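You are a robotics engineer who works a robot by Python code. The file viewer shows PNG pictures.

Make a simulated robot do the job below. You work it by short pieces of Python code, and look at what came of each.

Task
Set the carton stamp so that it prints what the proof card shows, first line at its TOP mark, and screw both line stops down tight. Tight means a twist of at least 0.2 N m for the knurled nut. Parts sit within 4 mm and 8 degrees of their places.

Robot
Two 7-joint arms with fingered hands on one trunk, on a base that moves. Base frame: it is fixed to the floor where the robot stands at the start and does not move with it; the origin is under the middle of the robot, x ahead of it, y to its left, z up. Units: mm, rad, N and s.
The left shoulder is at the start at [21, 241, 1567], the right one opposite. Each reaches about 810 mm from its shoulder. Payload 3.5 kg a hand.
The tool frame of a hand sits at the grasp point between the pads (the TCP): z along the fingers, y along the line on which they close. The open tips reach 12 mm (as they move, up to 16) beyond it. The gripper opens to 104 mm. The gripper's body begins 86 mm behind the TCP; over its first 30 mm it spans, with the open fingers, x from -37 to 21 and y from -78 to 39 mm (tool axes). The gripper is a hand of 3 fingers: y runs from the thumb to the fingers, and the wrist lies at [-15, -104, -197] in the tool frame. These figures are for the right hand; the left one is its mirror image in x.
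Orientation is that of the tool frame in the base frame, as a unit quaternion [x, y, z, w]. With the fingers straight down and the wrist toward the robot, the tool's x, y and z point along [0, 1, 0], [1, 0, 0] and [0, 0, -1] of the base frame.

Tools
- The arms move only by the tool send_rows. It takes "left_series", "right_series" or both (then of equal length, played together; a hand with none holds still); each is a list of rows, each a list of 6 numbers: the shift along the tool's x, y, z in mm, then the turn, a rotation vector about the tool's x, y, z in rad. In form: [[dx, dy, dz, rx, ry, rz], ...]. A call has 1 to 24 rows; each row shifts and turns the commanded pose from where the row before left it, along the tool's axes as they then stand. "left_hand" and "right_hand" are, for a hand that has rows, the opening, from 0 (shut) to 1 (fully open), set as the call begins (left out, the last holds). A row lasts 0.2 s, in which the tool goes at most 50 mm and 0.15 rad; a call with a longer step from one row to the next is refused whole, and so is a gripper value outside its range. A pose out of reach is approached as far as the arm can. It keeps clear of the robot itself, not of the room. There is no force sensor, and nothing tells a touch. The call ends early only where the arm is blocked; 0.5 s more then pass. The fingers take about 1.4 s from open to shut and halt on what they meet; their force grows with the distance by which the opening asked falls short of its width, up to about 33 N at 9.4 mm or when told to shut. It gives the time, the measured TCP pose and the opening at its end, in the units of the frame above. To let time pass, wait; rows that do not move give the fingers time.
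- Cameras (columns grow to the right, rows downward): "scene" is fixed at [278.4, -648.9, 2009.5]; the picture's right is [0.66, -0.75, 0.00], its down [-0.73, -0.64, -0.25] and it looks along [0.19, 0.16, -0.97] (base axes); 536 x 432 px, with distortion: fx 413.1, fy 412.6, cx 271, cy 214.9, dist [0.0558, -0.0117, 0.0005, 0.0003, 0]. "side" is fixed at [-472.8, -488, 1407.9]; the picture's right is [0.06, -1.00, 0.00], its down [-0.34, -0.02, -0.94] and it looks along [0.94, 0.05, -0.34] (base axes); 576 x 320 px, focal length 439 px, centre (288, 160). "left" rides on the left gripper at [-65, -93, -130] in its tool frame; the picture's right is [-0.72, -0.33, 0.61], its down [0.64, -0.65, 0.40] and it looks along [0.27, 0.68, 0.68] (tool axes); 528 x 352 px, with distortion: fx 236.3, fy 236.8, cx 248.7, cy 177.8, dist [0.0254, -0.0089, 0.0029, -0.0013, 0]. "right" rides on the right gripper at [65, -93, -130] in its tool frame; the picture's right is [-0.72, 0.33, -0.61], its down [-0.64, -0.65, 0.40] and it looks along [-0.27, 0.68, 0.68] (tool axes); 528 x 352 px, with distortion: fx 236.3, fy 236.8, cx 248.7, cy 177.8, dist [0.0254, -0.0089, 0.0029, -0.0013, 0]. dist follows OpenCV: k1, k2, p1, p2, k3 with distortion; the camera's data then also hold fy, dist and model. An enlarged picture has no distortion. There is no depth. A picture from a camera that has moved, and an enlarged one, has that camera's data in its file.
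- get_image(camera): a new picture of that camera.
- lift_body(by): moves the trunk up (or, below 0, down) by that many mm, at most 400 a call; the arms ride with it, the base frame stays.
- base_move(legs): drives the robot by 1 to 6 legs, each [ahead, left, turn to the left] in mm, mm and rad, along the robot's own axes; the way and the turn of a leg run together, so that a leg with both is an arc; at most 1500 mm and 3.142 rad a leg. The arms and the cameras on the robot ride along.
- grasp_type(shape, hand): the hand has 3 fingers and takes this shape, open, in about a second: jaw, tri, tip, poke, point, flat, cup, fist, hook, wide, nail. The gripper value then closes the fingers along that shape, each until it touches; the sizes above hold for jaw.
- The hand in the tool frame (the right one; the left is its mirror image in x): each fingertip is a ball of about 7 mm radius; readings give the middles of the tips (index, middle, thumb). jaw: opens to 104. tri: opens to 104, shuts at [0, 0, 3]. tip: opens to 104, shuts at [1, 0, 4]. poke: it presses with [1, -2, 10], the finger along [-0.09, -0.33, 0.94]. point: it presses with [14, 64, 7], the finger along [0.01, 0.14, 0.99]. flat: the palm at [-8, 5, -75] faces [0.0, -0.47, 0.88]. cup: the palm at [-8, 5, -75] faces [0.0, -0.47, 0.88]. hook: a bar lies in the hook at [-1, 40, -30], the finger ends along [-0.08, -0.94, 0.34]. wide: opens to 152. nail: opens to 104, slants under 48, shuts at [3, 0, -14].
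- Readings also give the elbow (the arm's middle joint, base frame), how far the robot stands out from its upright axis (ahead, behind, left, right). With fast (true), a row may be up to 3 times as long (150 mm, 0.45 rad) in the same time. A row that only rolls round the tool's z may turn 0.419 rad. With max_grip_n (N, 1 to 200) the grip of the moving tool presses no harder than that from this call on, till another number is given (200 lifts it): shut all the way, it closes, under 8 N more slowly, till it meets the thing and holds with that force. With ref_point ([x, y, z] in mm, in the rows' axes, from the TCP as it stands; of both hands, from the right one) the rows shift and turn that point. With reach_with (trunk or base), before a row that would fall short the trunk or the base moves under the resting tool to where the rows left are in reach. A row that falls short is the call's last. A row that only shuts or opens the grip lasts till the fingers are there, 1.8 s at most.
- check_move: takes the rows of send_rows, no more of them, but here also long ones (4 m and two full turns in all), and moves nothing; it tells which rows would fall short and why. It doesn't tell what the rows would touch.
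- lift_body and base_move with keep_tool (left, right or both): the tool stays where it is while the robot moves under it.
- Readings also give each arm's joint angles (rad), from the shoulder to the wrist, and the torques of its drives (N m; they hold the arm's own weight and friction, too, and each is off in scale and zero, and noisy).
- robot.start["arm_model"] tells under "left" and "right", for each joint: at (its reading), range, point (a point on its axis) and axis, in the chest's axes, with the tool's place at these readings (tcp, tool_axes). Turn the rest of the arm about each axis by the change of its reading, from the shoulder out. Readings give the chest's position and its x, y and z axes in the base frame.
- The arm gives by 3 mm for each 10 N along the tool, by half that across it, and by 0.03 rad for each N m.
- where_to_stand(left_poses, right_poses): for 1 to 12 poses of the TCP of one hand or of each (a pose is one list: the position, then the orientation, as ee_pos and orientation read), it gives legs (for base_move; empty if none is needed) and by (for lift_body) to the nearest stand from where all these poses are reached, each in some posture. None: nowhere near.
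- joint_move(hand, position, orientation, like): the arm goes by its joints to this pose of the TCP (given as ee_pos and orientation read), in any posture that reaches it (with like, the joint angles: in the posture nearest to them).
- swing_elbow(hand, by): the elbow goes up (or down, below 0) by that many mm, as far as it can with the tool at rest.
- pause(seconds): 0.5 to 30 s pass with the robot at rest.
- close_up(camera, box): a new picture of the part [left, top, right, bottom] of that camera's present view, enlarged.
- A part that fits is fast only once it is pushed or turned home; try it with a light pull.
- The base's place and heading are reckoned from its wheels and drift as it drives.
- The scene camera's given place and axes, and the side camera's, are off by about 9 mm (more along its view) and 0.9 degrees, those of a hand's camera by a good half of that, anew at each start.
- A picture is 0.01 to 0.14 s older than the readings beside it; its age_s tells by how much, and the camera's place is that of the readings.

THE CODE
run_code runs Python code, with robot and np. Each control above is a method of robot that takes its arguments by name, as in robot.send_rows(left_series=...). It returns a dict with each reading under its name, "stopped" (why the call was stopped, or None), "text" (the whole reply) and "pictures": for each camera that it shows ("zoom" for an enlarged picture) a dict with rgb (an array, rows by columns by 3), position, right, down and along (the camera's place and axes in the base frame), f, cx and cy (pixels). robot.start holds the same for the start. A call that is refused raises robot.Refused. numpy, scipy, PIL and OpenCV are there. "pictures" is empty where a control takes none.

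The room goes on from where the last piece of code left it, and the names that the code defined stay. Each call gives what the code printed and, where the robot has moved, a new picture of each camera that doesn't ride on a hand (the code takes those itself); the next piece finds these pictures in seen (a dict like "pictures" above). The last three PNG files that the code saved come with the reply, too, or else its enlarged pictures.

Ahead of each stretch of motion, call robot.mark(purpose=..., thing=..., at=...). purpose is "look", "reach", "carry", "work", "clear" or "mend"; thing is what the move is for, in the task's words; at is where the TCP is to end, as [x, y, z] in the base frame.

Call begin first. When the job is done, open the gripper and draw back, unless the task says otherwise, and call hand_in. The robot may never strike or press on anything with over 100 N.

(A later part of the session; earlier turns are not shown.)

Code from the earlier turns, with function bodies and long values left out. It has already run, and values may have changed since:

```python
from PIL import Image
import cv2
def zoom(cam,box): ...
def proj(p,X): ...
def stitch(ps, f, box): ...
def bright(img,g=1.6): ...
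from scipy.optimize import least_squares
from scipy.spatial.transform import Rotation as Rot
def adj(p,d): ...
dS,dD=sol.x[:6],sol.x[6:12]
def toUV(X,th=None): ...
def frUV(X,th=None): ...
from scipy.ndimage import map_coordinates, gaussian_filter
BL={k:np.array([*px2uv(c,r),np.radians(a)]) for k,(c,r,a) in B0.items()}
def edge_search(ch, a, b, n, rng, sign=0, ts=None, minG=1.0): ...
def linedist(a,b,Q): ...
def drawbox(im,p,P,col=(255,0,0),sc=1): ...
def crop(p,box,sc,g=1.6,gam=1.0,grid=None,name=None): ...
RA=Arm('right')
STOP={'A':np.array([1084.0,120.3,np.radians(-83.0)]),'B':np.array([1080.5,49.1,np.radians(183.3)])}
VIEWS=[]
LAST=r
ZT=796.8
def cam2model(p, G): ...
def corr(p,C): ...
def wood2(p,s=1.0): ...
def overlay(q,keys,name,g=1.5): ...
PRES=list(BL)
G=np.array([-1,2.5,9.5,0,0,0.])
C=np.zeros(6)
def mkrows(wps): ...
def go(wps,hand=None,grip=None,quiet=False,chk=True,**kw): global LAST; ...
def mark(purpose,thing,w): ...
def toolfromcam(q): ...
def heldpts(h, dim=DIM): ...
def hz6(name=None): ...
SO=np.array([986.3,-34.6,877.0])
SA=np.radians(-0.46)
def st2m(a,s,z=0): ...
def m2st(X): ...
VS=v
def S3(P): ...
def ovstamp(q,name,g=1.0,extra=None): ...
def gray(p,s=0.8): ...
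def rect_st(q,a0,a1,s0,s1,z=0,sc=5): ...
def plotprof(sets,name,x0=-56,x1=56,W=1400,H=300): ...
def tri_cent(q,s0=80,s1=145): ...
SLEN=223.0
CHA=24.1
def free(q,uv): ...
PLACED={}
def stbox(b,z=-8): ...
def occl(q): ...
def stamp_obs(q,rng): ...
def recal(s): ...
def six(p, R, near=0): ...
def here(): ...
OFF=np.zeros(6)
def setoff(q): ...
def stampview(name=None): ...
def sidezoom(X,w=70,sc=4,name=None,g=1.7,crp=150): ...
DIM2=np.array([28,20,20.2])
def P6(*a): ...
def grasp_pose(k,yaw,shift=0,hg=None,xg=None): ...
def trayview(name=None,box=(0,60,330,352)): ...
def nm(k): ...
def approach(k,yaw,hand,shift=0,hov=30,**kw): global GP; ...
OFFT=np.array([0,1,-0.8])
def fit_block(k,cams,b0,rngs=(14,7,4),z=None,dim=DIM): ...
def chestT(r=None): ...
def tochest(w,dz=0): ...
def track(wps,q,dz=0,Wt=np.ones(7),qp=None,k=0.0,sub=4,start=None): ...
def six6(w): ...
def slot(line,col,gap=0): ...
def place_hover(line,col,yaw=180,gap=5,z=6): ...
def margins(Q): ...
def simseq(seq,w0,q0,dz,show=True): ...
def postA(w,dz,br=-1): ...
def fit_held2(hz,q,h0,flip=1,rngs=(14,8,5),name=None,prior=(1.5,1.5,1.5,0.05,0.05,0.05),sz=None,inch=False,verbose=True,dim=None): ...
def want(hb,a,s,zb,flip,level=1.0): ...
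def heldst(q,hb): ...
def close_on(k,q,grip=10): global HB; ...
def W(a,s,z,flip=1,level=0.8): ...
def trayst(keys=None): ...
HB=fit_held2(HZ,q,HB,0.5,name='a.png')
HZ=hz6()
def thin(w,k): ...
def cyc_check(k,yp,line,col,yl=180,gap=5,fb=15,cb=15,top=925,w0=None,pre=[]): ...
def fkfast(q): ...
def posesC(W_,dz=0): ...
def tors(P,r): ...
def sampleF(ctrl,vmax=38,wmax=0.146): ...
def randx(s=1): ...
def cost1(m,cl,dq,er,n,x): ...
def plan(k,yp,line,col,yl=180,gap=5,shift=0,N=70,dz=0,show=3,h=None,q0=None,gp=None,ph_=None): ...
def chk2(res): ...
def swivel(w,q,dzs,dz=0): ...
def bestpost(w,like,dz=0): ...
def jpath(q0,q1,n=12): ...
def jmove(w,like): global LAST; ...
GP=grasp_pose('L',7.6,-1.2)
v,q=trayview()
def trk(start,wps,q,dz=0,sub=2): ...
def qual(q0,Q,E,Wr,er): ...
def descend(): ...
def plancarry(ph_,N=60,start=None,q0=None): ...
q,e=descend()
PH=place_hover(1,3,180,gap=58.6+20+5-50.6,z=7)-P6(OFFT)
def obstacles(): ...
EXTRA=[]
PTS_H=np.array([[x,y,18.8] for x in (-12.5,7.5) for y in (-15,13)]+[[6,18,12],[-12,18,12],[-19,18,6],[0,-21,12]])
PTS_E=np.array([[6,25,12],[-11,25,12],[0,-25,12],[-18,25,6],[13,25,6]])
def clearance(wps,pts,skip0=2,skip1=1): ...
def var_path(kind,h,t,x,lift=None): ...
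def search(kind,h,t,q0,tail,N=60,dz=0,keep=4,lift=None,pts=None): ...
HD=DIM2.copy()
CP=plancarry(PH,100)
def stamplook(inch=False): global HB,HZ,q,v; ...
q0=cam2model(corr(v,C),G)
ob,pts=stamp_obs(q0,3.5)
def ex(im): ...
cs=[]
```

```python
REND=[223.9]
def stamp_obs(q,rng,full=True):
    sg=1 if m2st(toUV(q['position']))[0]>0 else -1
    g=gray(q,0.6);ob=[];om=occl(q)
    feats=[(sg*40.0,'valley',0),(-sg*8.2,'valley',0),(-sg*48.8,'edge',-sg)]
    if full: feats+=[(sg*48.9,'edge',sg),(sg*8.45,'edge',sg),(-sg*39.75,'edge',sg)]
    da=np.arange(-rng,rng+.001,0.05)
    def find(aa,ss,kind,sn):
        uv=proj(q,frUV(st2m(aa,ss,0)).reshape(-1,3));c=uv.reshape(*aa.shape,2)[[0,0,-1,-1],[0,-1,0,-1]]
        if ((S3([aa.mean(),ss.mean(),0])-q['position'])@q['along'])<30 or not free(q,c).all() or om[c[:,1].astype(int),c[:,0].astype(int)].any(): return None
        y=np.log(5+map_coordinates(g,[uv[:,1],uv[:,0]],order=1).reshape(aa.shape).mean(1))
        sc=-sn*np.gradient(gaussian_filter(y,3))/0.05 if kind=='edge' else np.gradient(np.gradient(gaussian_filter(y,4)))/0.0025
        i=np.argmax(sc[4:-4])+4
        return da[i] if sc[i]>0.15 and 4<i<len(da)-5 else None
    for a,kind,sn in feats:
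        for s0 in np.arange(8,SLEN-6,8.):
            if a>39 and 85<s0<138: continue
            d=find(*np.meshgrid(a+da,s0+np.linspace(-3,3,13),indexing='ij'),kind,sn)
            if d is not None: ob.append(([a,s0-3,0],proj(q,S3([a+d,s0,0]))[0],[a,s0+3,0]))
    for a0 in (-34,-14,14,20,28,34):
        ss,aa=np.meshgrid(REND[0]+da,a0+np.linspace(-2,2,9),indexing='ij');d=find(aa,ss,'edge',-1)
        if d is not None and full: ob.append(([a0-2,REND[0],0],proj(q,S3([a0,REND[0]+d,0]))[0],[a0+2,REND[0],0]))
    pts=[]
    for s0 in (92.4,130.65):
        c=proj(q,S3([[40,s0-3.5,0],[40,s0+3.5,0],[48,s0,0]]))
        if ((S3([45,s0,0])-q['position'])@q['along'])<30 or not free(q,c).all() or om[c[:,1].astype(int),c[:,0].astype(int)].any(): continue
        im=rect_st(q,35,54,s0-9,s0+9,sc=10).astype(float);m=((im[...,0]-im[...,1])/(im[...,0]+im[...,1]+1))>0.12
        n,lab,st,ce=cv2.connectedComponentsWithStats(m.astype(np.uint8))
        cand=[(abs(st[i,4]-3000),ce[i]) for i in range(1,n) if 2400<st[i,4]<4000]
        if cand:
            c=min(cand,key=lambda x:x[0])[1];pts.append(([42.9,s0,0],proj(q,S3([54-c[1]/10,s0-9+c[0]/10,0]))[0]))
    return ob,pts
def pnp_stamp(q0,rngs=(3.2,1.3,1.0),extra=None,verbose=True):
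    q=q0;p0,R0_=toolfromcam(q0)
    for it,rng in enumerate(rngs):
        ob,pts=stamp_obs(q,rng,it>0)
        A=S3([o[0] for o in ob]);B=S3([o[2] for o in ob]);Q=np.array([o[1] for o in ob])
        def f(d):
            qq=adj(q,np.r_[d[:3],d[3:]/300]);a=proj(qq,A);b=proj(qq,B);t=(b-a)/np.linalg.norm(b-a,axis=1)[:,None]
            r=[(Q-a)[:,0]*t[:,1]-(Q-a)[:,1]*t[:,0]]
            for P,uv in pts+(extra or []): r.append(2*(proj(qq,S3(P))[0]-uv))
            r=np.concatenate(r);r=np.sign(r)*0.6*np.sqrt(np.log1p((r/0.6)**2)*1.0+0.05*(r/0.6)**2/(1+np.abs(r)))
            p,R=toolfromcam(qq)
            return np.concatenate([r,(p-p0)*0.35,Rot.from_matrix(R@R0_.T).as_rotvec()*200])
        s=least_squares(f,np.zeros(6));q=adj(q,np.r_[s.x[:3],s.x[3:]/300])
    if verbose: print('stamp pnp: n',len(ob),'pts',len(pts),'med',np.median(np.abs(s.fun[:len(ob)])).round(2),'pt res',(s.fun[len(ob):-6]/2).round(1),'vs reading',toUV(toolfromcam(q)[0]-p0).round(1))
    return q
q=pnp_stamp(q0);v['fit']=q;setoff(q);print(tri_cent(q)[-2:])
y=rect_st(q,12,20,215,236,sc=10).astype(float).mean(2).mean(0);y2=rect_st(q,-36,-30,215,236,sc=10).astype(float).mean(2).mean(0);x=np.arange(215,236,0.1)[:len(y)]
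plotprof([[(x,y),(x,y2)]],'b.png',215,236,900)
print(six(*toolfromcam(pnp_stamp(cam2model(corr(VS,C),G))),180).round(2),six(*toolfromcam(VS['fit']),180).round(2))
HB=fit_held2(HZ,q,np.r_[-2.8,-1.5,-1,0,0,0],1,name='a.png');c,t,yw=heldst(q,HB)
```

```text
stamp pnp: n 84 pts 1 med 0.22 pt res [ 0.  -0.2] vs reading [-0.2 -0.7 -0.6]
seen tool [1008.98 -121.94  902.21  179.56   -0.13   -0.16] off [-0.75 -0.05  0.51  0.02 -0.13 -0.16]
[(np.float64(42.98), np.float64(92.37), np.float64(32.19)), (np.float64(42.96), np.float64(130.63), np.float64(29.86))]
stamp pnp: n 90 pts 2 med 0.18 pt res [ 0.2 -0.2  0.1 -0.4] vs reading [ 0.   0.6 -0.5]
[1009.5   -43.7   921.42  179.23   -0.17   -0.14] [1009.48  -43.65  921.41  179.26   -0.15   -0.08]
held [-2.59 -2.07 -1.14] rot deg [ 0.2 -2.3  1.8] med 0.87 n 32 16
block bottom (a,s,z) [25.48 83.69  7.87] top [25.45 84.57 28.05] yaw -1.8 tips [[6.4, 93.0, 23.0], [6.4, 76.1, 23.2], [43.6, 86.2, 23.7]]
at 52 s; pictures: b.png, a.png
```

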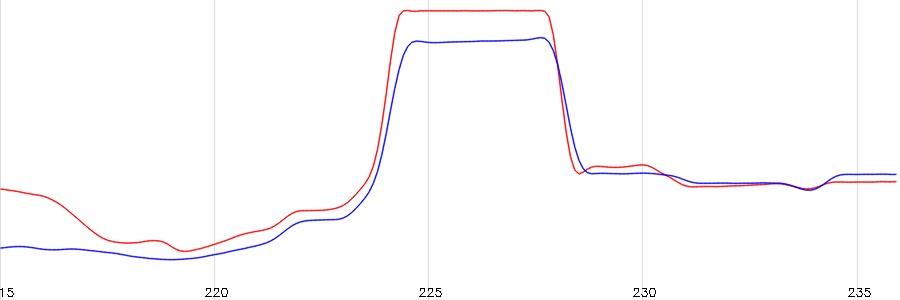

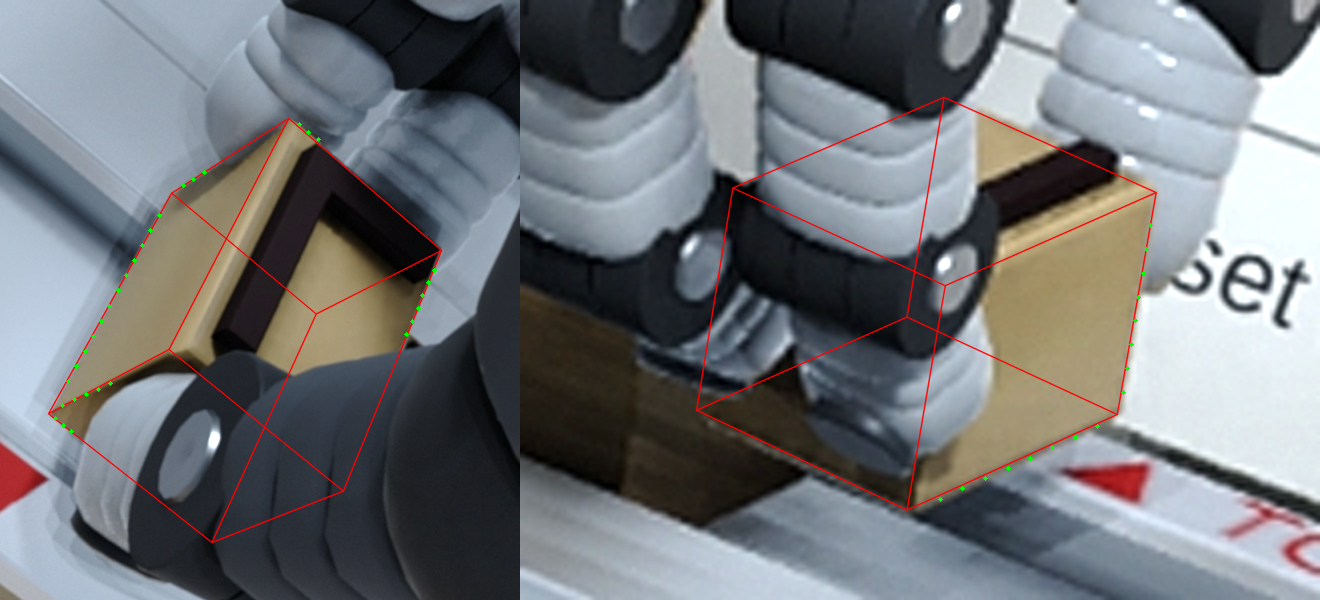

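```python
VIEWS.append(v)
def glyph_shift(A,B):
    a=gray(A,1.0)[130:370,200:480].astype(np.float32);b=gray(B,1.0)[130:370,200:480].astype(np.float32)
    def mk(p):
        im=gaussian_filter(np.asarray(p['rgb']).astype(np.float32),(1,1,0));return (im[...,0]-im[...,2])/(im.sum(2)+30)
    a=mk(A);b=mk(B);m=cv2.matchTemplate(b[120:370,220:470],a[150:340,250:440],cv2.TM_CCOEFF_NORMED);_,mx,_,l=cv2.minMaxLoc(m)
    return np.round((np.array(l)-30)/11.0,1),round(mx,2)
def insert(line,s0,s1,zi=-5.7,level=0.7,ad=0):
    global HZ2,q,v
    a=CHA*(1 if line==1 else -1)+ad;hb=HB.copy();hb[5]*=0.75
    Wn=lambda s,z: want(hb,a,s,z,1,level)-OFF
    w=[Wn(s0,3.5),Wn(s0,0.8),Wn(s0,-2.5),Wn(max(s1,s0-1),zi)]
    n=int(np.ceil((s0-1-s1-2)/7))
    w+=[Wn(s,zi) for s in np.linspace(s0-1,s1+2,n+1)[1:]]+[Wn(s1,zi)]
    r=go(w,chk=False)
    v,q=stampview();setoff(q);HZ2=hz6();print('in-hand shift mm',glyph_shift(HZ,HZ2));c,t,yw=heldst(q,HB)
    pt,Rt=toolfromcam(q);Pw=pt+heldpts(HB,HD)@Rt.T
    sz=sidezoom(Pw.mean(0)+frUV([0,12,0]),crp=135,sc=3);im=sz['rgb'].copy()
    for p in proj(sz,Pw)[[0,3,7]]: cv2.circle(im,tuple(p.round().astype(int)),3,(255,0,0),-1)
    Hh=min(600,im.shape[0]);Image.fromarray(np.hstack([bright(HZ2['rgb'],1.5)[:Hh,20:560],im[:Hh]])).save('a.png')
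    return c
c=insert(1,83.6,50.5)
```

```text
t 54.4 at [1008.5  -88.3  889.3  181. ] err [-0.2 -0.1  1.1] [-0.0002  0.0018  0.0017] w 22.4 [[5.9, 17.0, 3.9], [-11.6, 18.7, 4.2], [-0.9, -20.2, 3.2]] q [ 0.14  1.35 -1.61  1.27 -0.4   0.76  0.15] elb [1055.  -83. 1368.]
stamp pnp: n 88 pts 2 med 0.22 pt res [ 0.1 -0.2  0.3 -0.1] vs reading [ 0.1 -1.2  0.9]
seen tool [1008.92  -87.7   888.99  180.98   -0.11    1.67] off [ 0.23  0.44  0.76  0.09 -0.11 -0.13]
in-hand shift mm (array([ 0.4, -0.5]), 0.98)
block bottom (a,s,z) [25.08 50.01 -5.44] top [25.05 50.25 14.75] yaw -0.4 tips [[6.2, 59.4, 10.0], [4.1, 41.9, 9.2], [43.2, 51.6, 10.4]]
at 54 s; pictures: scene, side, a.png
```

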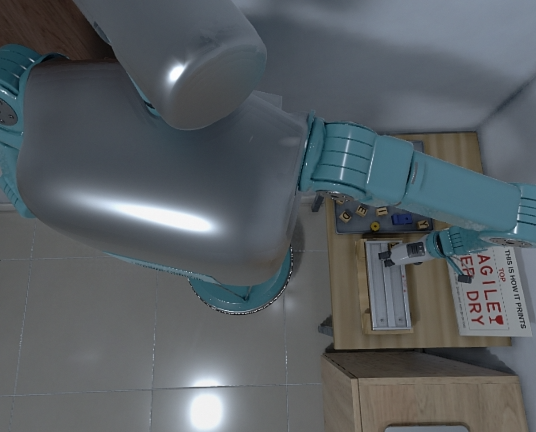

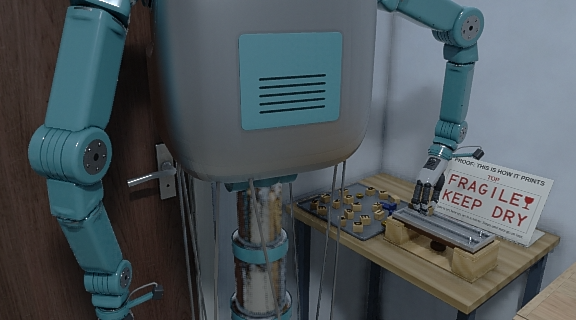

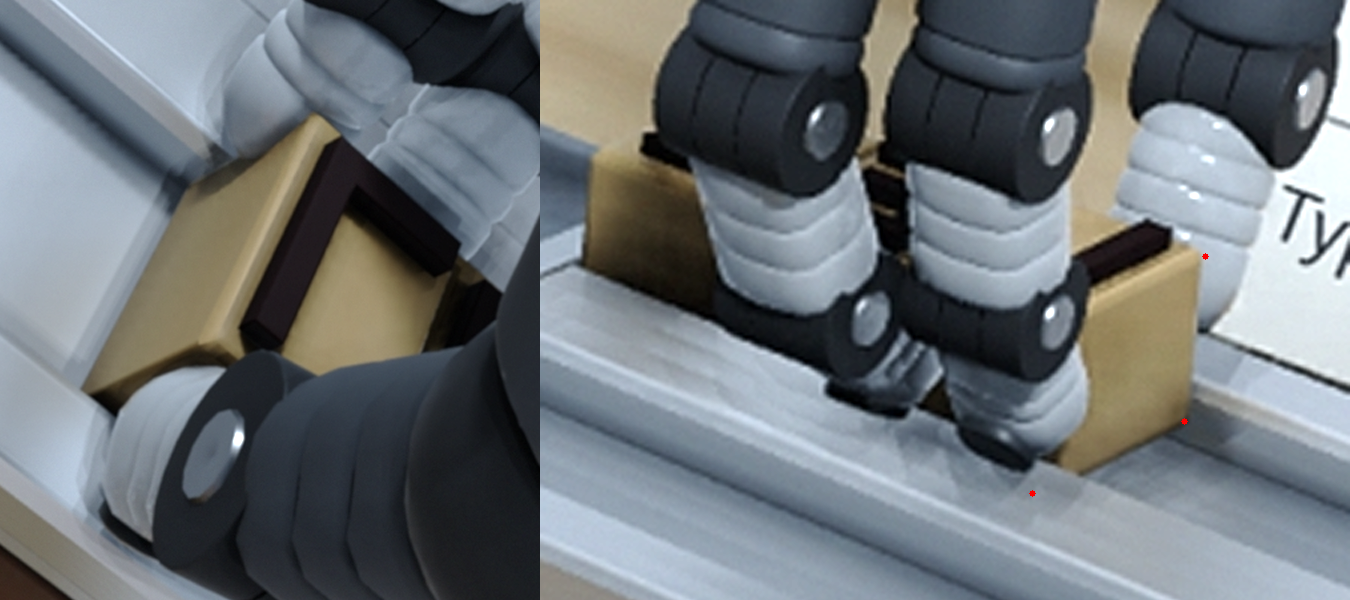

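```python
def release(k,line,s,hand=0.345):
    mark('clear',nm(k),here()+P6(0,0,24));r=go([here()],hand=hand,chk=False)
    PLACED[k]=np.array([CHA*(1 if line==1 else -1),s,0.])
def fetch(k,yp,line,col,yl=180,gap=5,shift=0,hand=None,N=70,hov=30):
    global GP,PH,v,q
    GP=grasp_pose(k,yp,shift);PH=place_hover(line,col,yl,gap,7)-P6(OFFS)
    res=plan(k,yp,line,col,yl,gap,shift,N=N,show=1,ph_=PH);PL=chk2(res)
    if PL is None: raise RuntimeError('no path')
    print('use',np.round(PL[0][1],2),PL[0][2].round(1));mark('reach',nm(k),GP)
    r=go(PL[0][3],hand=hand,chk=False)
    v,q=trayview();VIEWS.append(v);setoff(q);overlay(crop(q,[200,100,990,870],1.1,1.5),PRES,'b.png',1);print('grasp at',GP.round(1))
def fit_last(k,name='c.png'):
    b=PLACED[k].copy();sz=sidezoom(S3([b[0],b[1]-15,3]),w=90,crp=200,sc=2.5,g=1.0);ch=wood2(sz,1.5)
    for rng in (12,6):
        us=proj(sz,stbox(b));cen=us.mean(0);ob=[]
        for i,j,ts in [(1,2,np.linspace(.08,.55,8)),(1,5,np.linspace(.1,.85,8))]:
            d=us[j]-us[i];sg=np.sign(np.dot([d[1],-d[0]],(us[i]+us[j])/2-cen));Q=edge_search(ch,us[i],us[j],0,rng,-sg,ts,minG=0.9)
            if len(Q): ob.append((i,j,Q))
        def f(x):
            us=proj(sz,stbox([x[0],x[1],0]));return np.concatenate([linedist(us[i],us[j],Q) for i,j,Q in ob]+[[(x[0]-PLACED[k][0])*8]])
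        s=least_squares(f,b[:2],loss='soft_l1');b[:2]=s.x
    im=bright(sz['rgb'],1.7).copy();drawbox(im,sz,stbox(b));Image.fromarray(im).save(name)
    print('last block',k,'at (a,s)',b[:2].round(2),'res',np.median(np.abs(s.fun)).round(2));return b
OFFS=np.array([0,0.3,0.4]);OFFT=np.array([0.5,0.5,0])
PLACED['E1'][1]=30.3
release('L',1,50.4)
fetch('I',188.5,1,4)
fit_last('L')
```

```text
t 55.8 at [1009.6  -86.8  888.5  180.9] err [0.9 1.4 0.3] [ 0.001  -0.0008 -0.0001] w 37.5 [[5.8, 25.2, 4.1], [-11.4, 25.8, 3.5], [-0.8, -26.0, 3.2]] q [ 0.14  1.35 -1.61  1.27 -0.39  0.76  0.14] elb [1055.  -83. 1368.]
0.52 F [  0.63 163.03   0.25   0.    28.01 204.26] 8 [15.  -0.   0.   0.2  0.5  0.8 -0.  -0. ] [ 0.4  0.9 -1.5  0.7 -0.8  1.   0.4] 
     C [  0.71 166.04   0.21   0.    24.08 204.15] 9 [15.  -0.   0.   0.2  0.5  0.8  0.  -0. ] [ 0.1  1.3 -1.6  1.2 -0.2  0.8 -0.1]
  check every row is in reach 5
use [  0.63 163.03   0.25   0.    28.01 204.26] [15.  -0.   0.   0.2  0.5  0.8 -0.  -0. ]
t 57.9 at [1006.8   68.9  845.7  188.4] err [-0.3  0.4 -0.7] [-0.005  -0.0027 -0.002 ] w 37.6 [[5.8, 25.2, 4.1], [-11.4, 25.8, 3.5], [-0.8, -26.0, 3.2]] q [ 0.41  1.04 -1.49  0.97 -0.82  0.97  0.49] elb [1028.  -14. 1298.]
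tray pnp 0.25 169
seen tool [1007.48   69.8   845.89  188.36    0.41    0.3 ] off [ 0.39  1.26 -0.51 -0.14  0.41  0.3 ]
grasp at [1007.6   69.   816.4  188.5    0.     0. ]
last block L at (a,s) [25.8  49.63] res 0.37
at 58 s; pictures: scene, side, b.png, c.png
```

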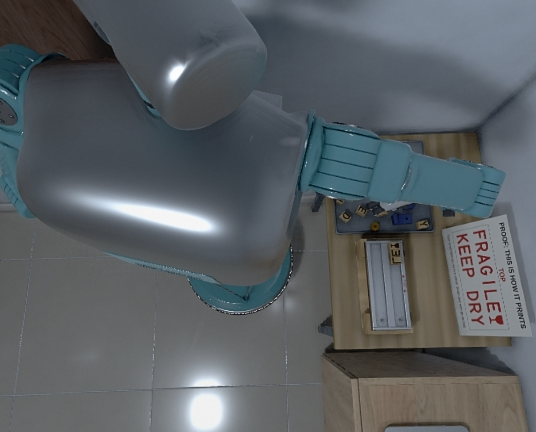

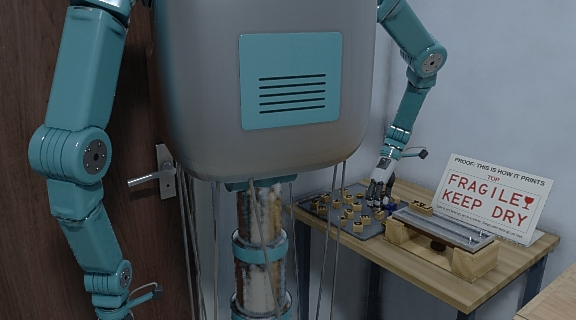

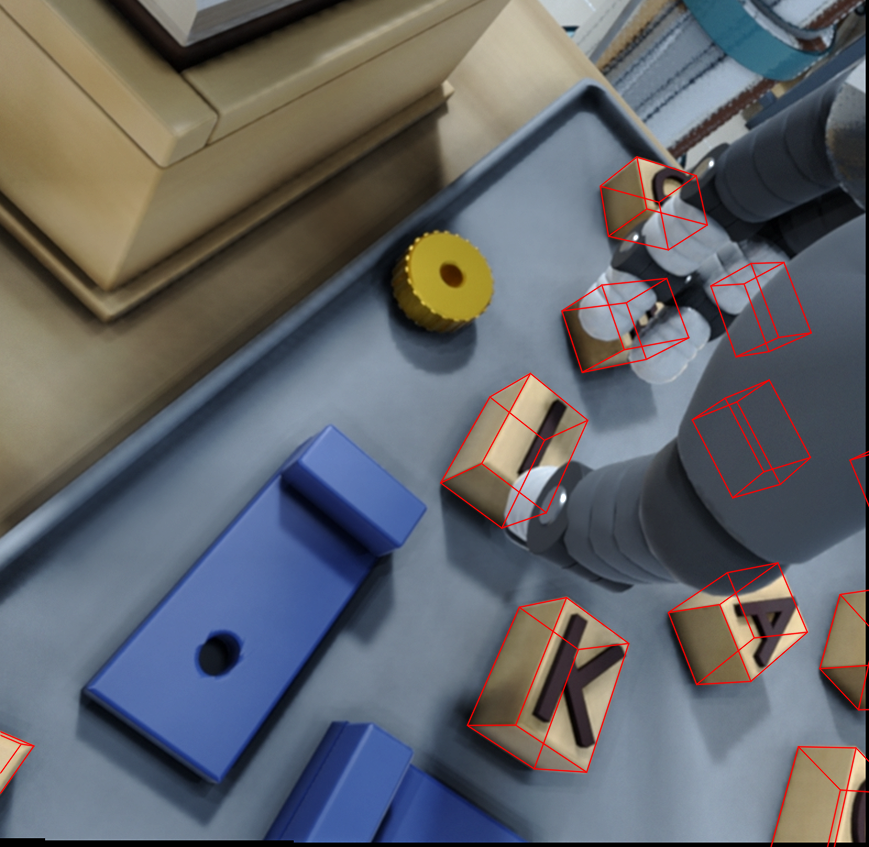

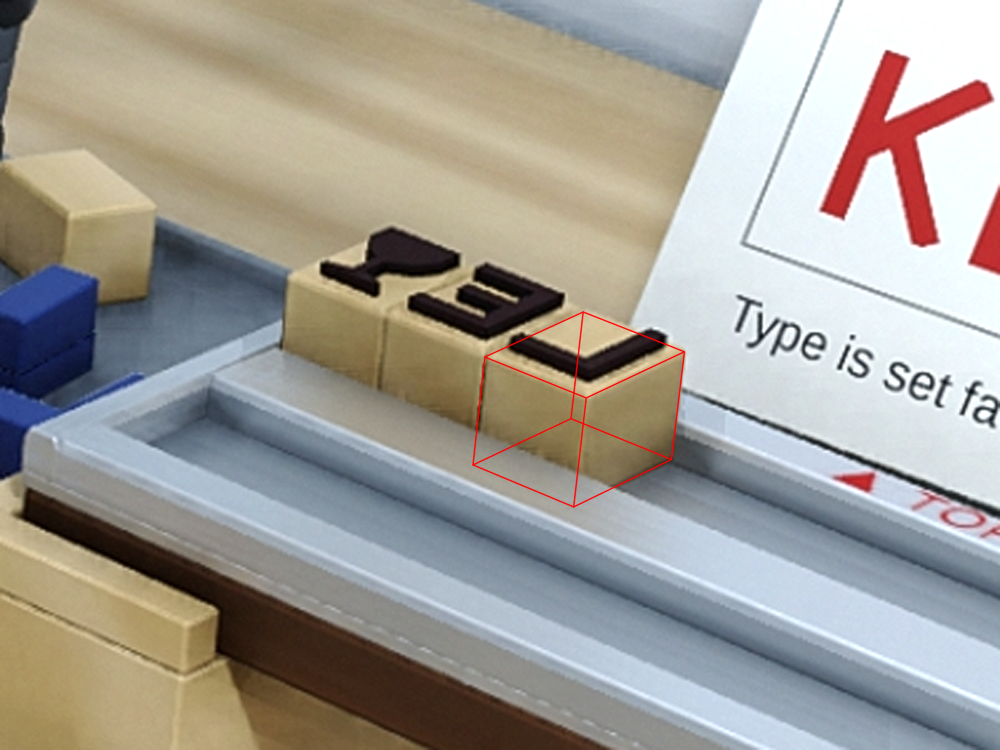

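```python
def stamp_top(name='c.png',s0=-15,s1=240,z=13,sc=4.5):
    ps=[zoom('scene',[350,y,439,y+72]) for y in (226,272)]
    q=adj(stitch(ps,413.1*8,[(350-271)*8,(228-215)*8,(425-271)*8,(342-215)*8]),dS)
    im=bright(rect_st(q,-56,56,s0,s1,z,sc),1.5).copy()
    for s in np.arange(0,161,20): c=int((s-s0)*sc);cv2.line(im,(c,0),(c,int(14*sc)),(255,0,0),1);cv2.line(im,(c,int(98*sc)),(c,int(112*sc)),(255,0,0),1)
    Image.fromarray(im).save(name);return q
def pick_carry(k,N=80):
    global q,v,HD,CP
    q,e=descend()
    if abs(e[0])>1.3 or abs(e[2])>1.3:
        r=go([GP-OFF],chk=False);v,q=trayview();setoff(q)
    HD=DIM2.copy();close_on(k,q)
    w=LAST['right_grip_width'];assert 18<w<27,w
    CP=plancarry(PH,N);assert CP is not None
    mark('carry',nm(k),PH-P6(0,0,13));r=go(CP,chk=False)
    out=stamplook();VIEWS.append(v);return out
stamp_top()
c,t,yw=pick_carry('I')
```

```text
t 59.1 at [1007.7   66.7  817.9  188.4] err [ 0.5 -1.1  1. ] [ 0.0026  0.0005 -0.0044] w 37.6 [[5.8, 25.2, 4.1], [-11.4, 25.8, 3.5], [-0.8, -26.0, 3.2]] q [ 0.38  0.91 -1.46  0.74 -0.78  1.03  0.37] elb [1006.   -0. 1265.]
tray pnp 0.18 117
seen tool [1006.76   67.13  817.14  188.39   -0.22   -0.48] off [-0.45 -0.65  0.23 -0.25  0.2  -0.18]
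to go (x,y,up) [-1.76 -1.1  -0.74]
t 59.5 at [1007.    68.7  818.2  188.9] err [-1.1 -0.9  2.1] [ 0.0011 -0.0043  0.0027] w 37.6 [[5.8, 25.2, 4.1], [-11.4, 25.8, 3.5], [-0.8, -26.0, 3.2]] q [ 0.39  0.9  -1.47  0.74 -0.79  1.03  0.39] elb [1003.    2. 1264.]
tray pnp 0.2 117
seen tool [1007.75   70.    817.04  188.89    0.17    0.07] off [-0.29  0.31  0.86  0.15  0.37 -0.1 ]
t 60.7 at [1007.2   68.8  818.3  188.9] err [-0.8 -0.9  2.2] [ 0.0011 -0.0043  0.0027] w 26.9 [[6.2, 19.9, 3.5], [-11.9, 20.4, 4.5], [0.0, -19.3, 1.8]] q [ 0.39  0.9  -1.47  0.74 -0.79  1.03  0.39] elb [1003.    2. 1264.]
expected in hand [-1.6  0.7  0.   0.   0.   0. ]
C [  0.7  164.44   0.22   0.    24.14 202.76] 9 [15.   0.   0.   0.2  0.5  0.8 -0.  -0. ] [ 0.   1.3 -1.6  1.2 -0.2  0.8 -0. ] every row is in reach
t 62.9 at [1008.  -114.1  899.7  179.6] err [-1.8 -0.7 -0.8] [0.0007 0.0019 0.0012] w 24.8 [[6.7, 18.8, 4.1], [-11.9, 20.4, 4.5], [0.1, -19.1, 3.1]] q [ 0.03  1.39 -1.58  1.29 -0.24  0.75 -0.03] elb [1056.  -93. 1380.]
stamp pnp: n 87 pts 2 med 0.21 pt res [ 0.1 -0.1  0.  -0.1] vs reading [ 0.8 -0.4 -0.3]
seen tool [1009.13 -115.08  899.36  179.71   -0.33   -0.28] off [-0.66 -1.69 -1.14  0.17 -0.33 -0.28]
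held [-1.58  0.24  0.19] rot deg [ 0.4 -1.1  0.8] med 0.73 n 32 16
block bottom (a,s,z) [23.24 78.22  3.69] top [23.23 78.71 23.88] yaw -0.6 tips [[4.7, 87.0, 20.0], [3.0, 68.4, 19.7], [42.6, 80.3, 20.9]]
at 63 s; pictures: scene, side, c.png, a.png
```

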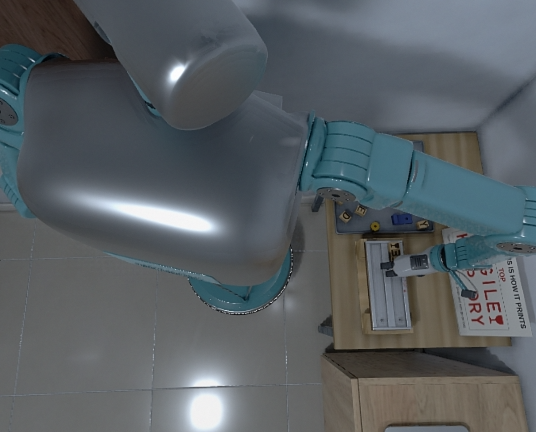

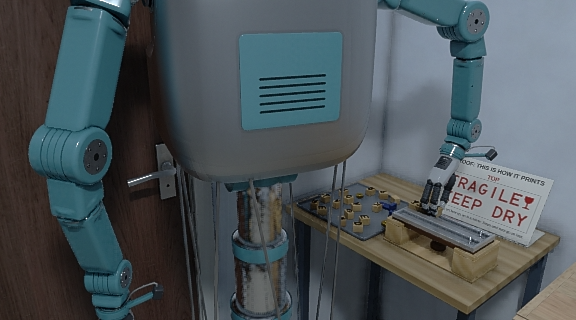

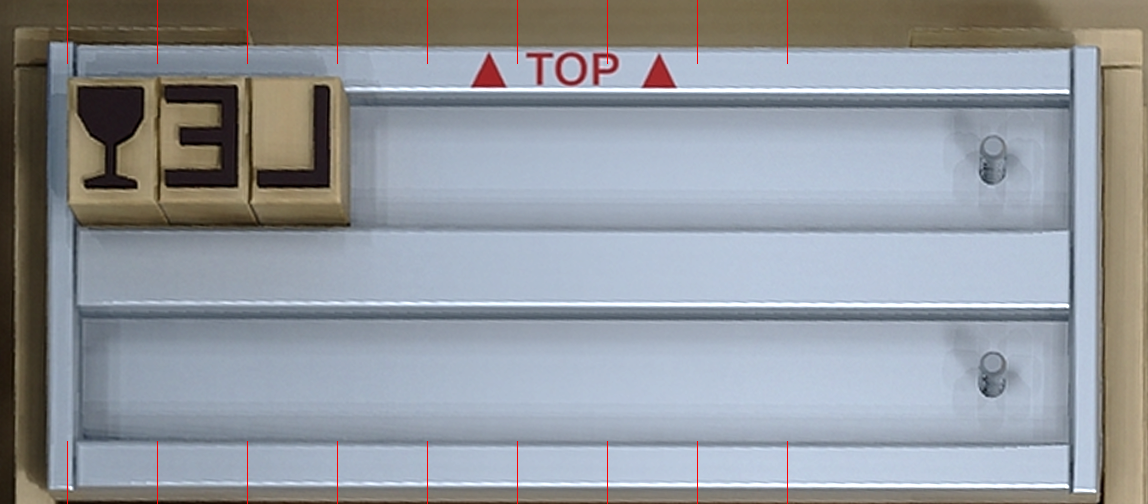

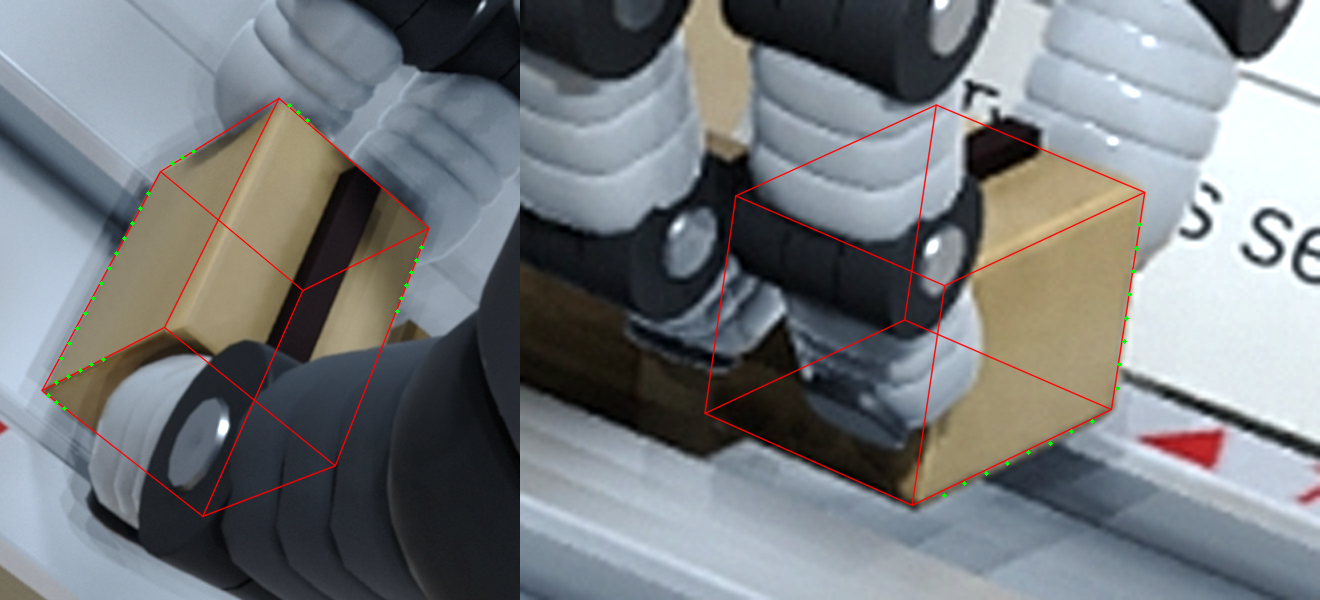

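```python
def zins():
    t=np.array(LAST['right_fingertips']);bottom=HB[2]+20.2   # tool z of the block's bottom
    return float(np.clip(-(bottom-t[:,2].max()-7-2.6),-7,-4.6))
print(zins());c=insert(1,76,70.6,zins(),ad=-0.2)
```

```text
-6.28945043562142
t 64.6 at [1011.8 -106.7  888.7  179.9] err [ 1.3 -1.3 -1.8] [-0.0003  0.0023 -0.002 ] w 24.7 [[6.7, 18.8, 4.1], [-11.9, 20.4, 4.5], [0.1, -19.1, 3.1]] q [ 0.15  1.35 -1.69  1.25 -0.26  0.76  0.02] elb [1053.  -83. 1367.]
stamp pnp: n 89 pts 2 med 0.27 pt res [-0.  -0.1  0.1  0. ] vs reading [ 0.1 -1.4 -0.7]
seen tool [1009.97 -106.57  889.42  179.83   -0.2     0.86] off [-0.52 -1.18 -1.13 -0.15 -0.27 -0.21]
in-hand shift mm (array([-0.1, -0.1]), 0.98)
block bottom (a,s,z) [24.06 70.11 -6.29] top [24.   70.2  13.91] yaw -0.5 tips [[5.5, 78.6, 10.2], [3.8, 60.1, 9.5], [43.3, 71.8, 11.0]]
at 65 s; pictures: scene, side, a.png
```

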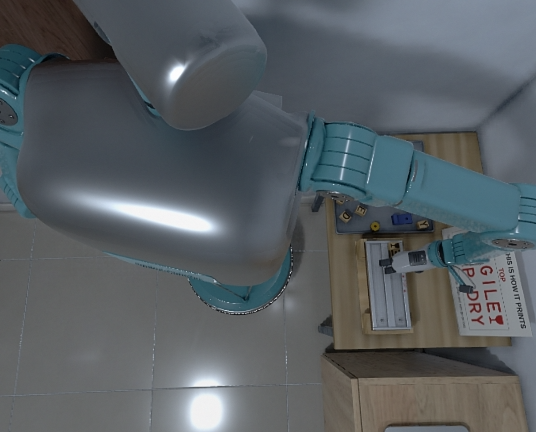

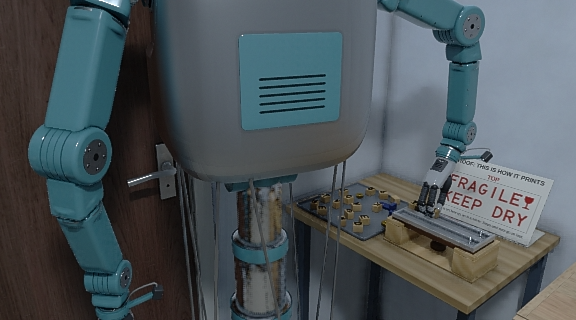

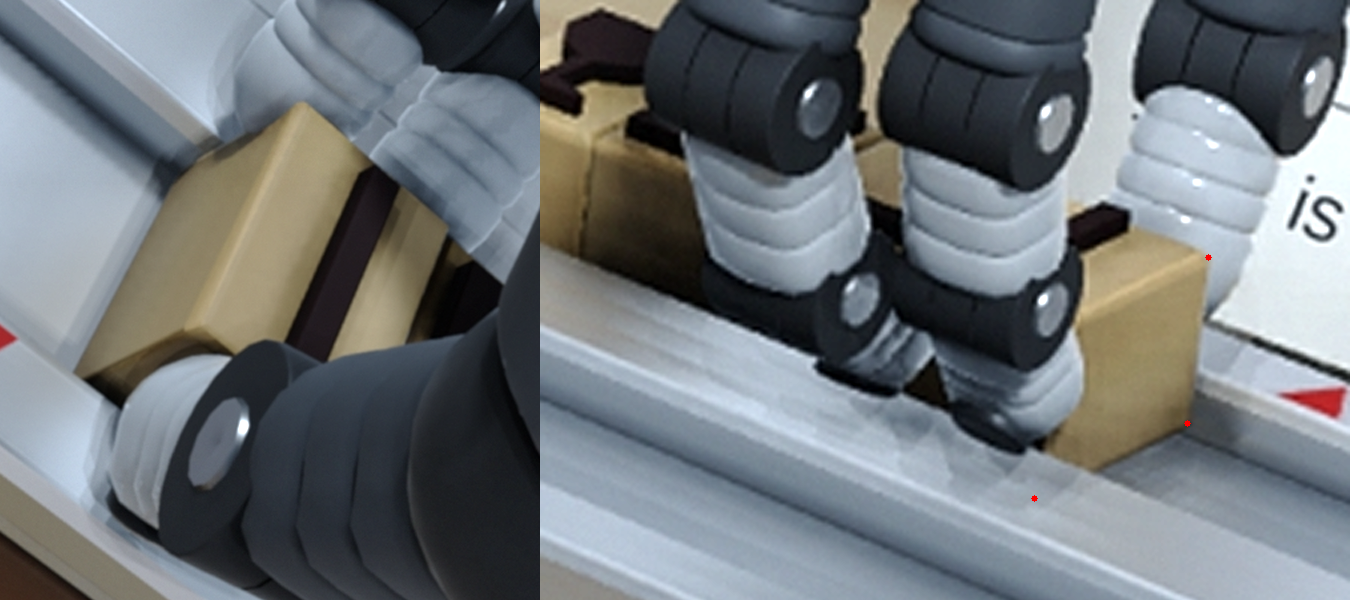

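```python
release('I',1,70.3)
fetch('G',248.4,1,5)
```

```text
t 65.7 at [1011.6 -106.4  888.7  179.8] err [ 1.1 -1.  -1.8] [-0.0003  0.0023 -0.0038] w 33.3 [[5.4, 25.1, 3.7], [-10.9, 24.0, 4.0], [-0.1, -25.2, 3.3]] q [ 0.15  1.36 -1.69  1.25 -0.25  0.76  0.01] elb [1053.  -83. 1367.]
0.7 F [  0.75 133.98   0.2    0.    30.25  63.52] 12 [ 14.1 -17.5   5.3   0.    0.6   1.  -15.7  -3.5] [ 0.6  0.7 -1.7  1.  -1.5  1.2  0.4] 
     C [  0.81 136.5    0.2    0.01  22.26  76.18] 12 [ 29.6 -41.6   2.4   0.2   0.8   0.8  -2.4 -25.8] [ 0.1  1.3 -1.7  1.2 -0.1  0.8 -0.1]
  check every row is in reach 7
use [  0.75 133.98   0.2    0.    30.25  63.52] [ 14.1 -17.5   5.3   0.    0.6   1.  -15.7  -3.5]
t 68.6 at [ 942.   132.4  846.8 -111.6] err [-0.6  0.2  0.4] [-0.0054 -0.0033  0.    ] w 33.7 [[5.4, 25.1, 3.7], [-10.9, 24.0, 4.0], [-0.1, -25.2, 3.3]] q [ 0.67  0.79 -1.66  1.18 -1.58  1.22  0.48] elb [ 997.   68. 1276.]
tray pnp 0.39 209
seen tool [939.57 132.86 845.71 248.45  -0.28   0.31] off [-3.01  0.67 -0.69  0.05 -0.28  0.31]
grasp at [943.1 132.7 816.4 248.4   0.    0. ]
at 69 s; pictures: scene, side, b.png
```

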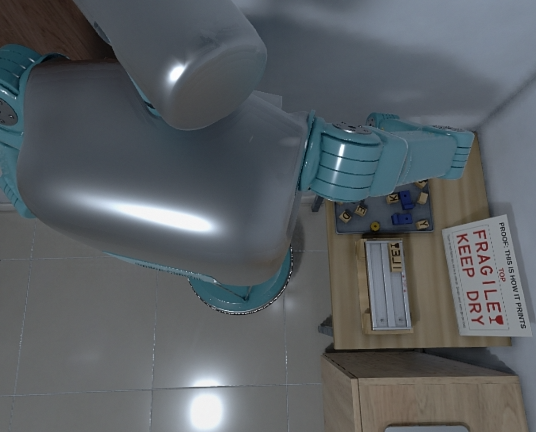

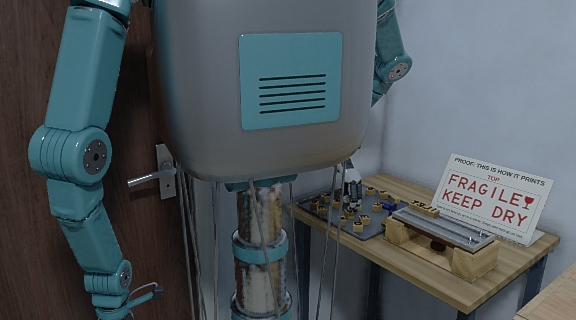

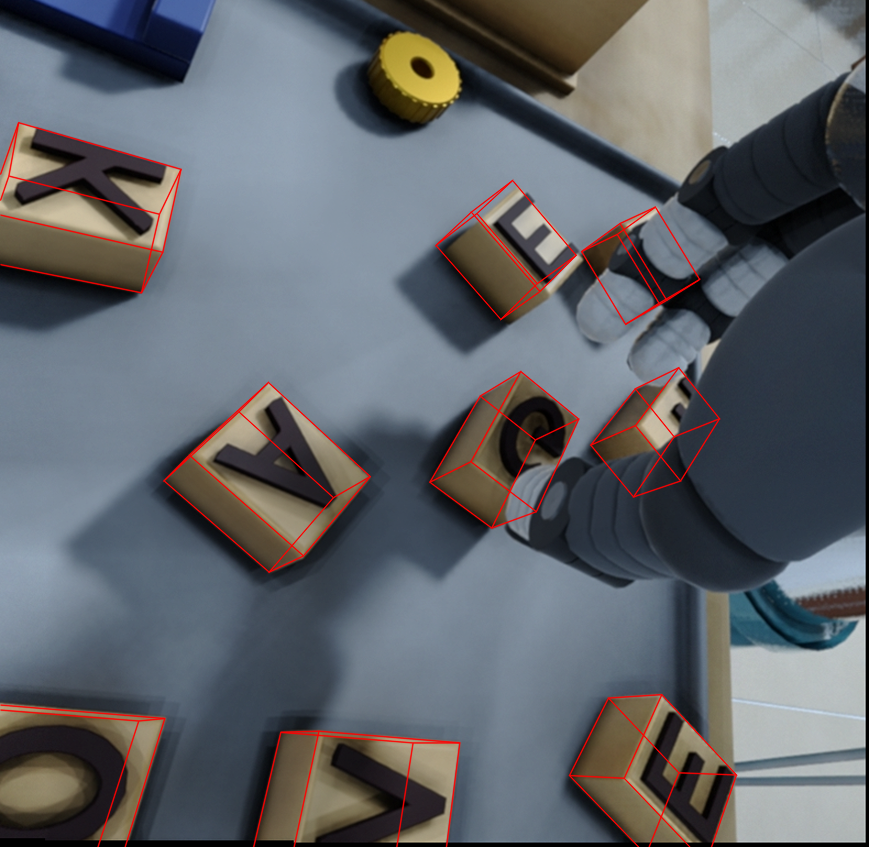

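```python
def sane(c,yw,line):
    return abs(c[0]-CHA*(1 if line==1 else -1))<3.5 and 1.5<c[2]<12 and abs(yw)<5 and np.abs(np.degrees(HB[3:5])).max()<7
def do(k,line,col,ad=-0.15):
    c,t,yw=pick_carry(k);Image.open('a.png').save('b.png')
    assert sane(c,yw,line),'look first'
    s1=10.35+20.1*(col-1)
    return insert(line,max(s1+4.5,min(c[1],s1+7)),s1,zins(),ad=ad)
c=do('G',1,5)
```

```text
t 69.9 at [ 945.1  130.2  817.1 -111.5] err [-1.  -1.9 -0. ] [-0.0021 -0.0044  0.0025] w 33.7 [[5.4, 25.1, 3.7], [-10.9, 24.0, 4.0], [-0.1, -25.2, 3.3]] q [ 0.62  0.7  -1.65  1.   -1.56  1.18  0.37] elb [ 978.   69. 1253.]
tray pnp 0.58 165
seen tool [944.2  130.3  815.72 248.5    0.16   0.07] off [-1.89 -1.71 -1.37  0.15 -0.12  0.38]
to go (x,y,up) [-1.92 -1.8   0.68]
t 70.4 at [ 945.6  132.4  816.4 -111.5] err [ 0.6 -1.9 -1.4] [0.0002 0.0018 0.0044] w 33.7 [[5.4, 25.1, 3.7], [-10.9, 24.0, 4.0], [-0.1, -25.2, 3.3]] q [ 0.63  0.7  -1.65  0.99 -1.55  1.19  0.36] elb [ 977.   74. 1253.]
tray pnp 0.51 183
seen tool [943.02 133.64 816.33 248.43   0.33  -0.37] off [-1.95 -0.75 -1.44  0.19  0.22  0.01]
t 71.5 at [ 945.8  132.1  816.4 -111.5] err [ 0.8 -2.3 -1.4] [0.0002 0.0018 0.0044] w 24.3 [[5.7, 20.0, 3.9], [-10.8, 19.8, 3.8], [-0.6, -18.1, 2.9]] q [ 0.63  0.7  -1.65  0.99 -1.55  1.19  0.36] elb [ 977.   74. 1253.]
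expected in hand [-2.1  1.2 -0.7  0.   0.   0. ]
C [  0.79 136.97   0.23   0.01  23.    75.92] 12 [ 14.4 -15.    0.4   0.1   0.8   0.9   1.7 -15. ] [ 0.1  1.3 -1.7  1.2 -0.1  0.8 -0.1] every row is in reach
t 74.3 at [1010.5 -133.2  898.1  179.5] err [ 0.9  0.4 -2.4] [ 0.004   0.0049 -0.0006] w 23.3 [[5.7, 20.0, 3.9], [-10.8, 19.8, 3.8], [-0.6, -18.1, 2.9]] q [ 0.05  1.38 -1.68  1.25 -0.13  0.77 -0.14] elb [1055.  -91. 1372.]
stamp pnp: n 78 pts 1 med 0.22 pt res [-0.1  0. ] vs reading [-0.  -0.1 -0.8]
seen tool [1010.83 -134.77  898.09  179.51   -0.45   -0.47] off [ 1.2  -1.17 -2.41 -0.03 -0.45 -0.47]
held [-2.08  1.   -0.75] rot deg [ 1.5 -0.3  0.6] med 0.87 n 31 16
block bottom (a,s,z) [24.72 97.63  3.37] top [24.34 97.89 23.56] yaw -0.6 tips [[5.3, 105.6, 19.0], [5.5, 89.1, 19.2], [43.4, 99.3, 19.8]]
t 76.0 at [1008.9 -128.4  890.6  180. ] err [-0.2 -1.9 -0.6] [-0.0012  0.0007  0.    ] w 23.4 [[6.4, 19.0, 3.4], [-10.8, 19.8, 3.8], [-0.5, -19.4, 3.0]] q [ 0.08  1.35 -1.68  1.22 -0.18  0.78 -0.08] elb [1050.  -94. 1364.]
stamp pnp: n 80 pts 1 med 0.25 pt res [-0.1  0.1] vs reading [0.4 0.3 0.5]
seen tool [1009.69 -129.15  890.23  180.07   -0.79    0.52] off [ 0.55 -2.68 -0.97  0.06 -0.17 -0.14]
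in-hand shift mm (array([-0.1,  0.2]), 0.99)
block bottom (a,s,z) [23.4  92.37 -4.52] top [23.14 92.28 15.68] yaw -0.1 tips [[5.2, 101.0, 11.9], [4.2, 83.8, 11.3], [43.5, 93.7, 11.7]]
at 76 s; pictures: scene, side, b.png, a.png
```

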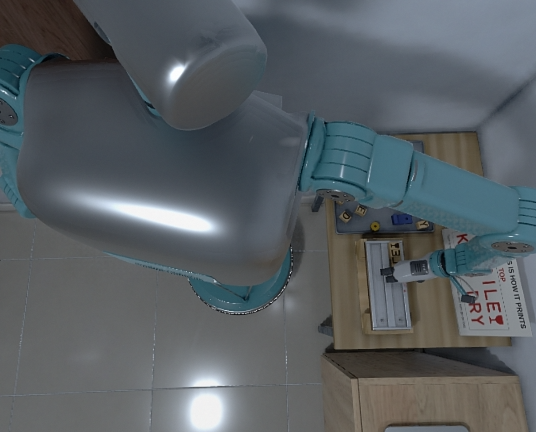

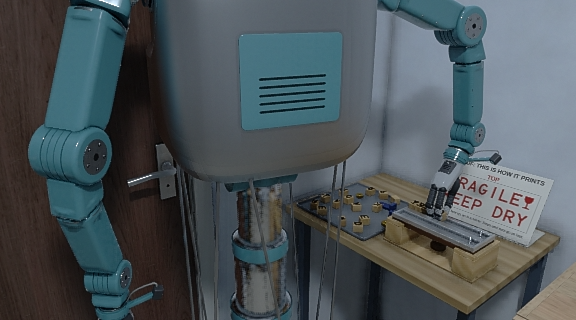

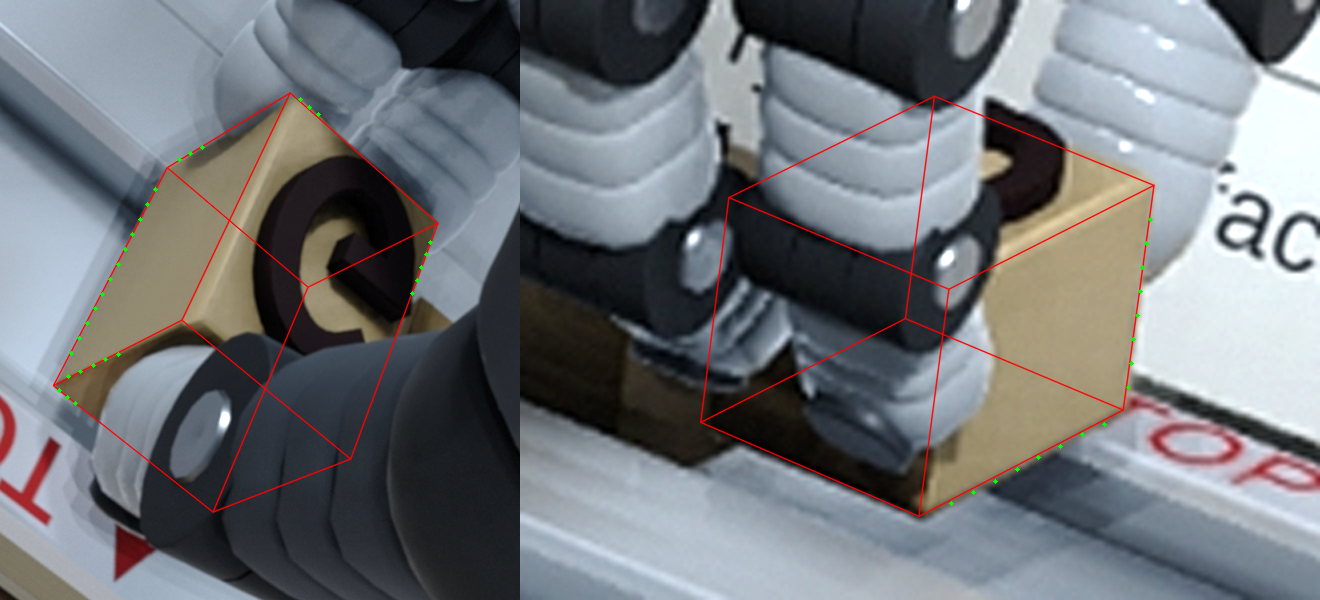

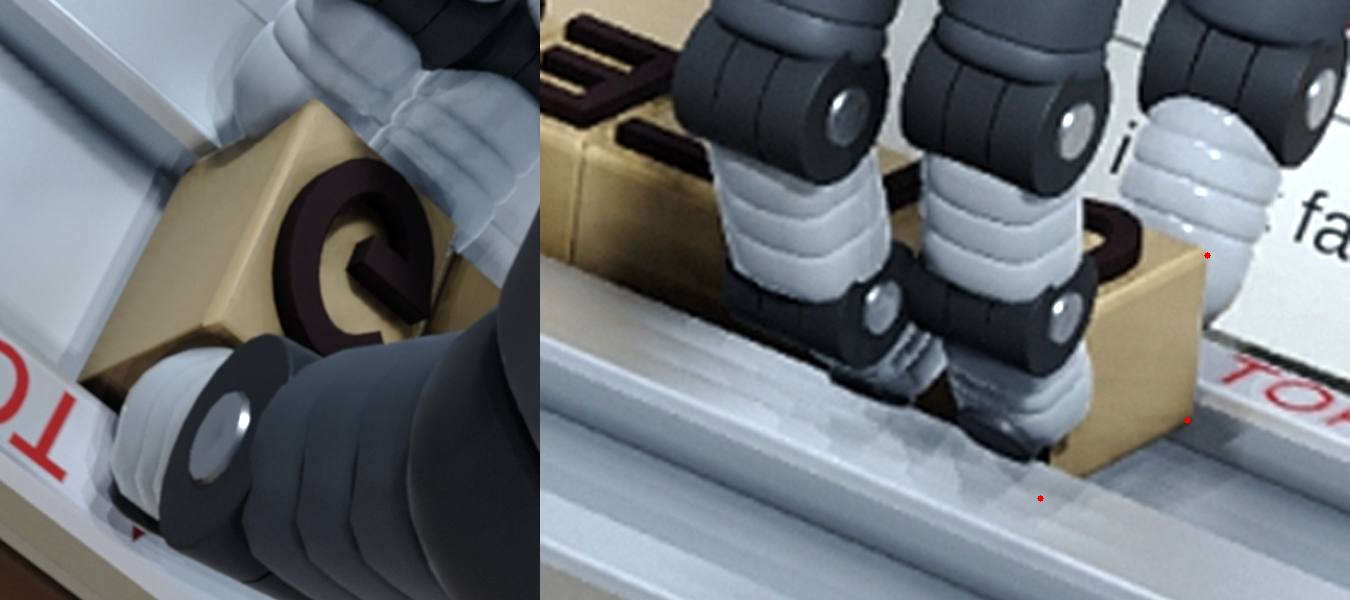

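```python
def nudge(c,line,s1,zi):
    d=np.array([CHA*(1 if line==1 else -1)-c[0],s1-c[1],zi-c[2]])
    if d[1]<-1.2 or d[2]<-1.4:
        go([here()+P6(0.7*d[0],-min(d[1],0),min(d[2],0))],chk=False);return s1
    return c[1]
s_=nudge(c,1,90.7,-6)
release('G',1,s_)
fetch('A',-28.6,1,6,N=150)
```

```text
t 76.7 at [1009.5 -126.5  890.1  180.1] err [-0.1 -1.7  0.4] [-0.0012  0.0007  0.0019] w 24.0 [[6.4, 19.0, 3.4], [-11.8, 19.4, 3.2], [-0.5, -19.4, 3.0]] q [ 0.09  1.35 -1.68  1.21 -0.19  0.78 -0.08] elb [1050.  -90. 1365.]
t 78.0 at [1010.2 -125.2  890.8  180. ] err [ 0.6 -0.4  1.1] [-0.0012  0.0007  0.    ] w 35.1 [[6.7, 24.5, 3.7], [-11.6, 25.4, 3.7], [0.2, -25.6, 3.9]] q [ 0.09  1.35 -1.68  1.21 -0.19  0.78 -0.08] elb [1050.  -90. 1365.]
6.17 F [ 0.47 78.1   0.62  0.01 19.99 83.31] 29 [ 49.2 -34.   16.1   0.2   0.4   0.9  52.8  23.1] [-0.1  0.4 -0.4  1.3 -0.2 -1.4  2.2] 
     C [ 0.22 79.49  0.61  0.01 17.04 86.25] 29 [ 72.8 -32.2  35.    0.    0.4   1.   51.9  16.4] [-0.9  0.7  0.3  1.2  1.6 -1.3 -2.8]
  check every row is in reach 16
use [ 0.47 78.1   0.62  0.01 19.99 83.31] [ 49.2 -34.   16.1   0.2   0.4   0.9  52.8  23.1]
t 85.0 at [994.5 154.2 847.9 -28.7] err [-0.9 -1.3  1.5] [ 0.0005 -0.0028 -0.0015] w 35.6 [[5.9, 25.0, 4.6], [-11.6, 25.4, 3.7], [0.2, -25.6, 3.9]] q [ 0.07  0.7  -0.84  1.47  0.18 -1.54  2.54] elb [ 956.  -33. 1215.]
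tray pnp 0.31 316
seen tool [994.86 154.43 848.16 -28.64   0.17   0.16] off [-0.52 -1.07  1.76 -0.04  0.17  0.16]
grasp at [995.9 156.  816.4 -28.6   0.    0. ]
at 85 s; pictures: scene, side, b.png
```

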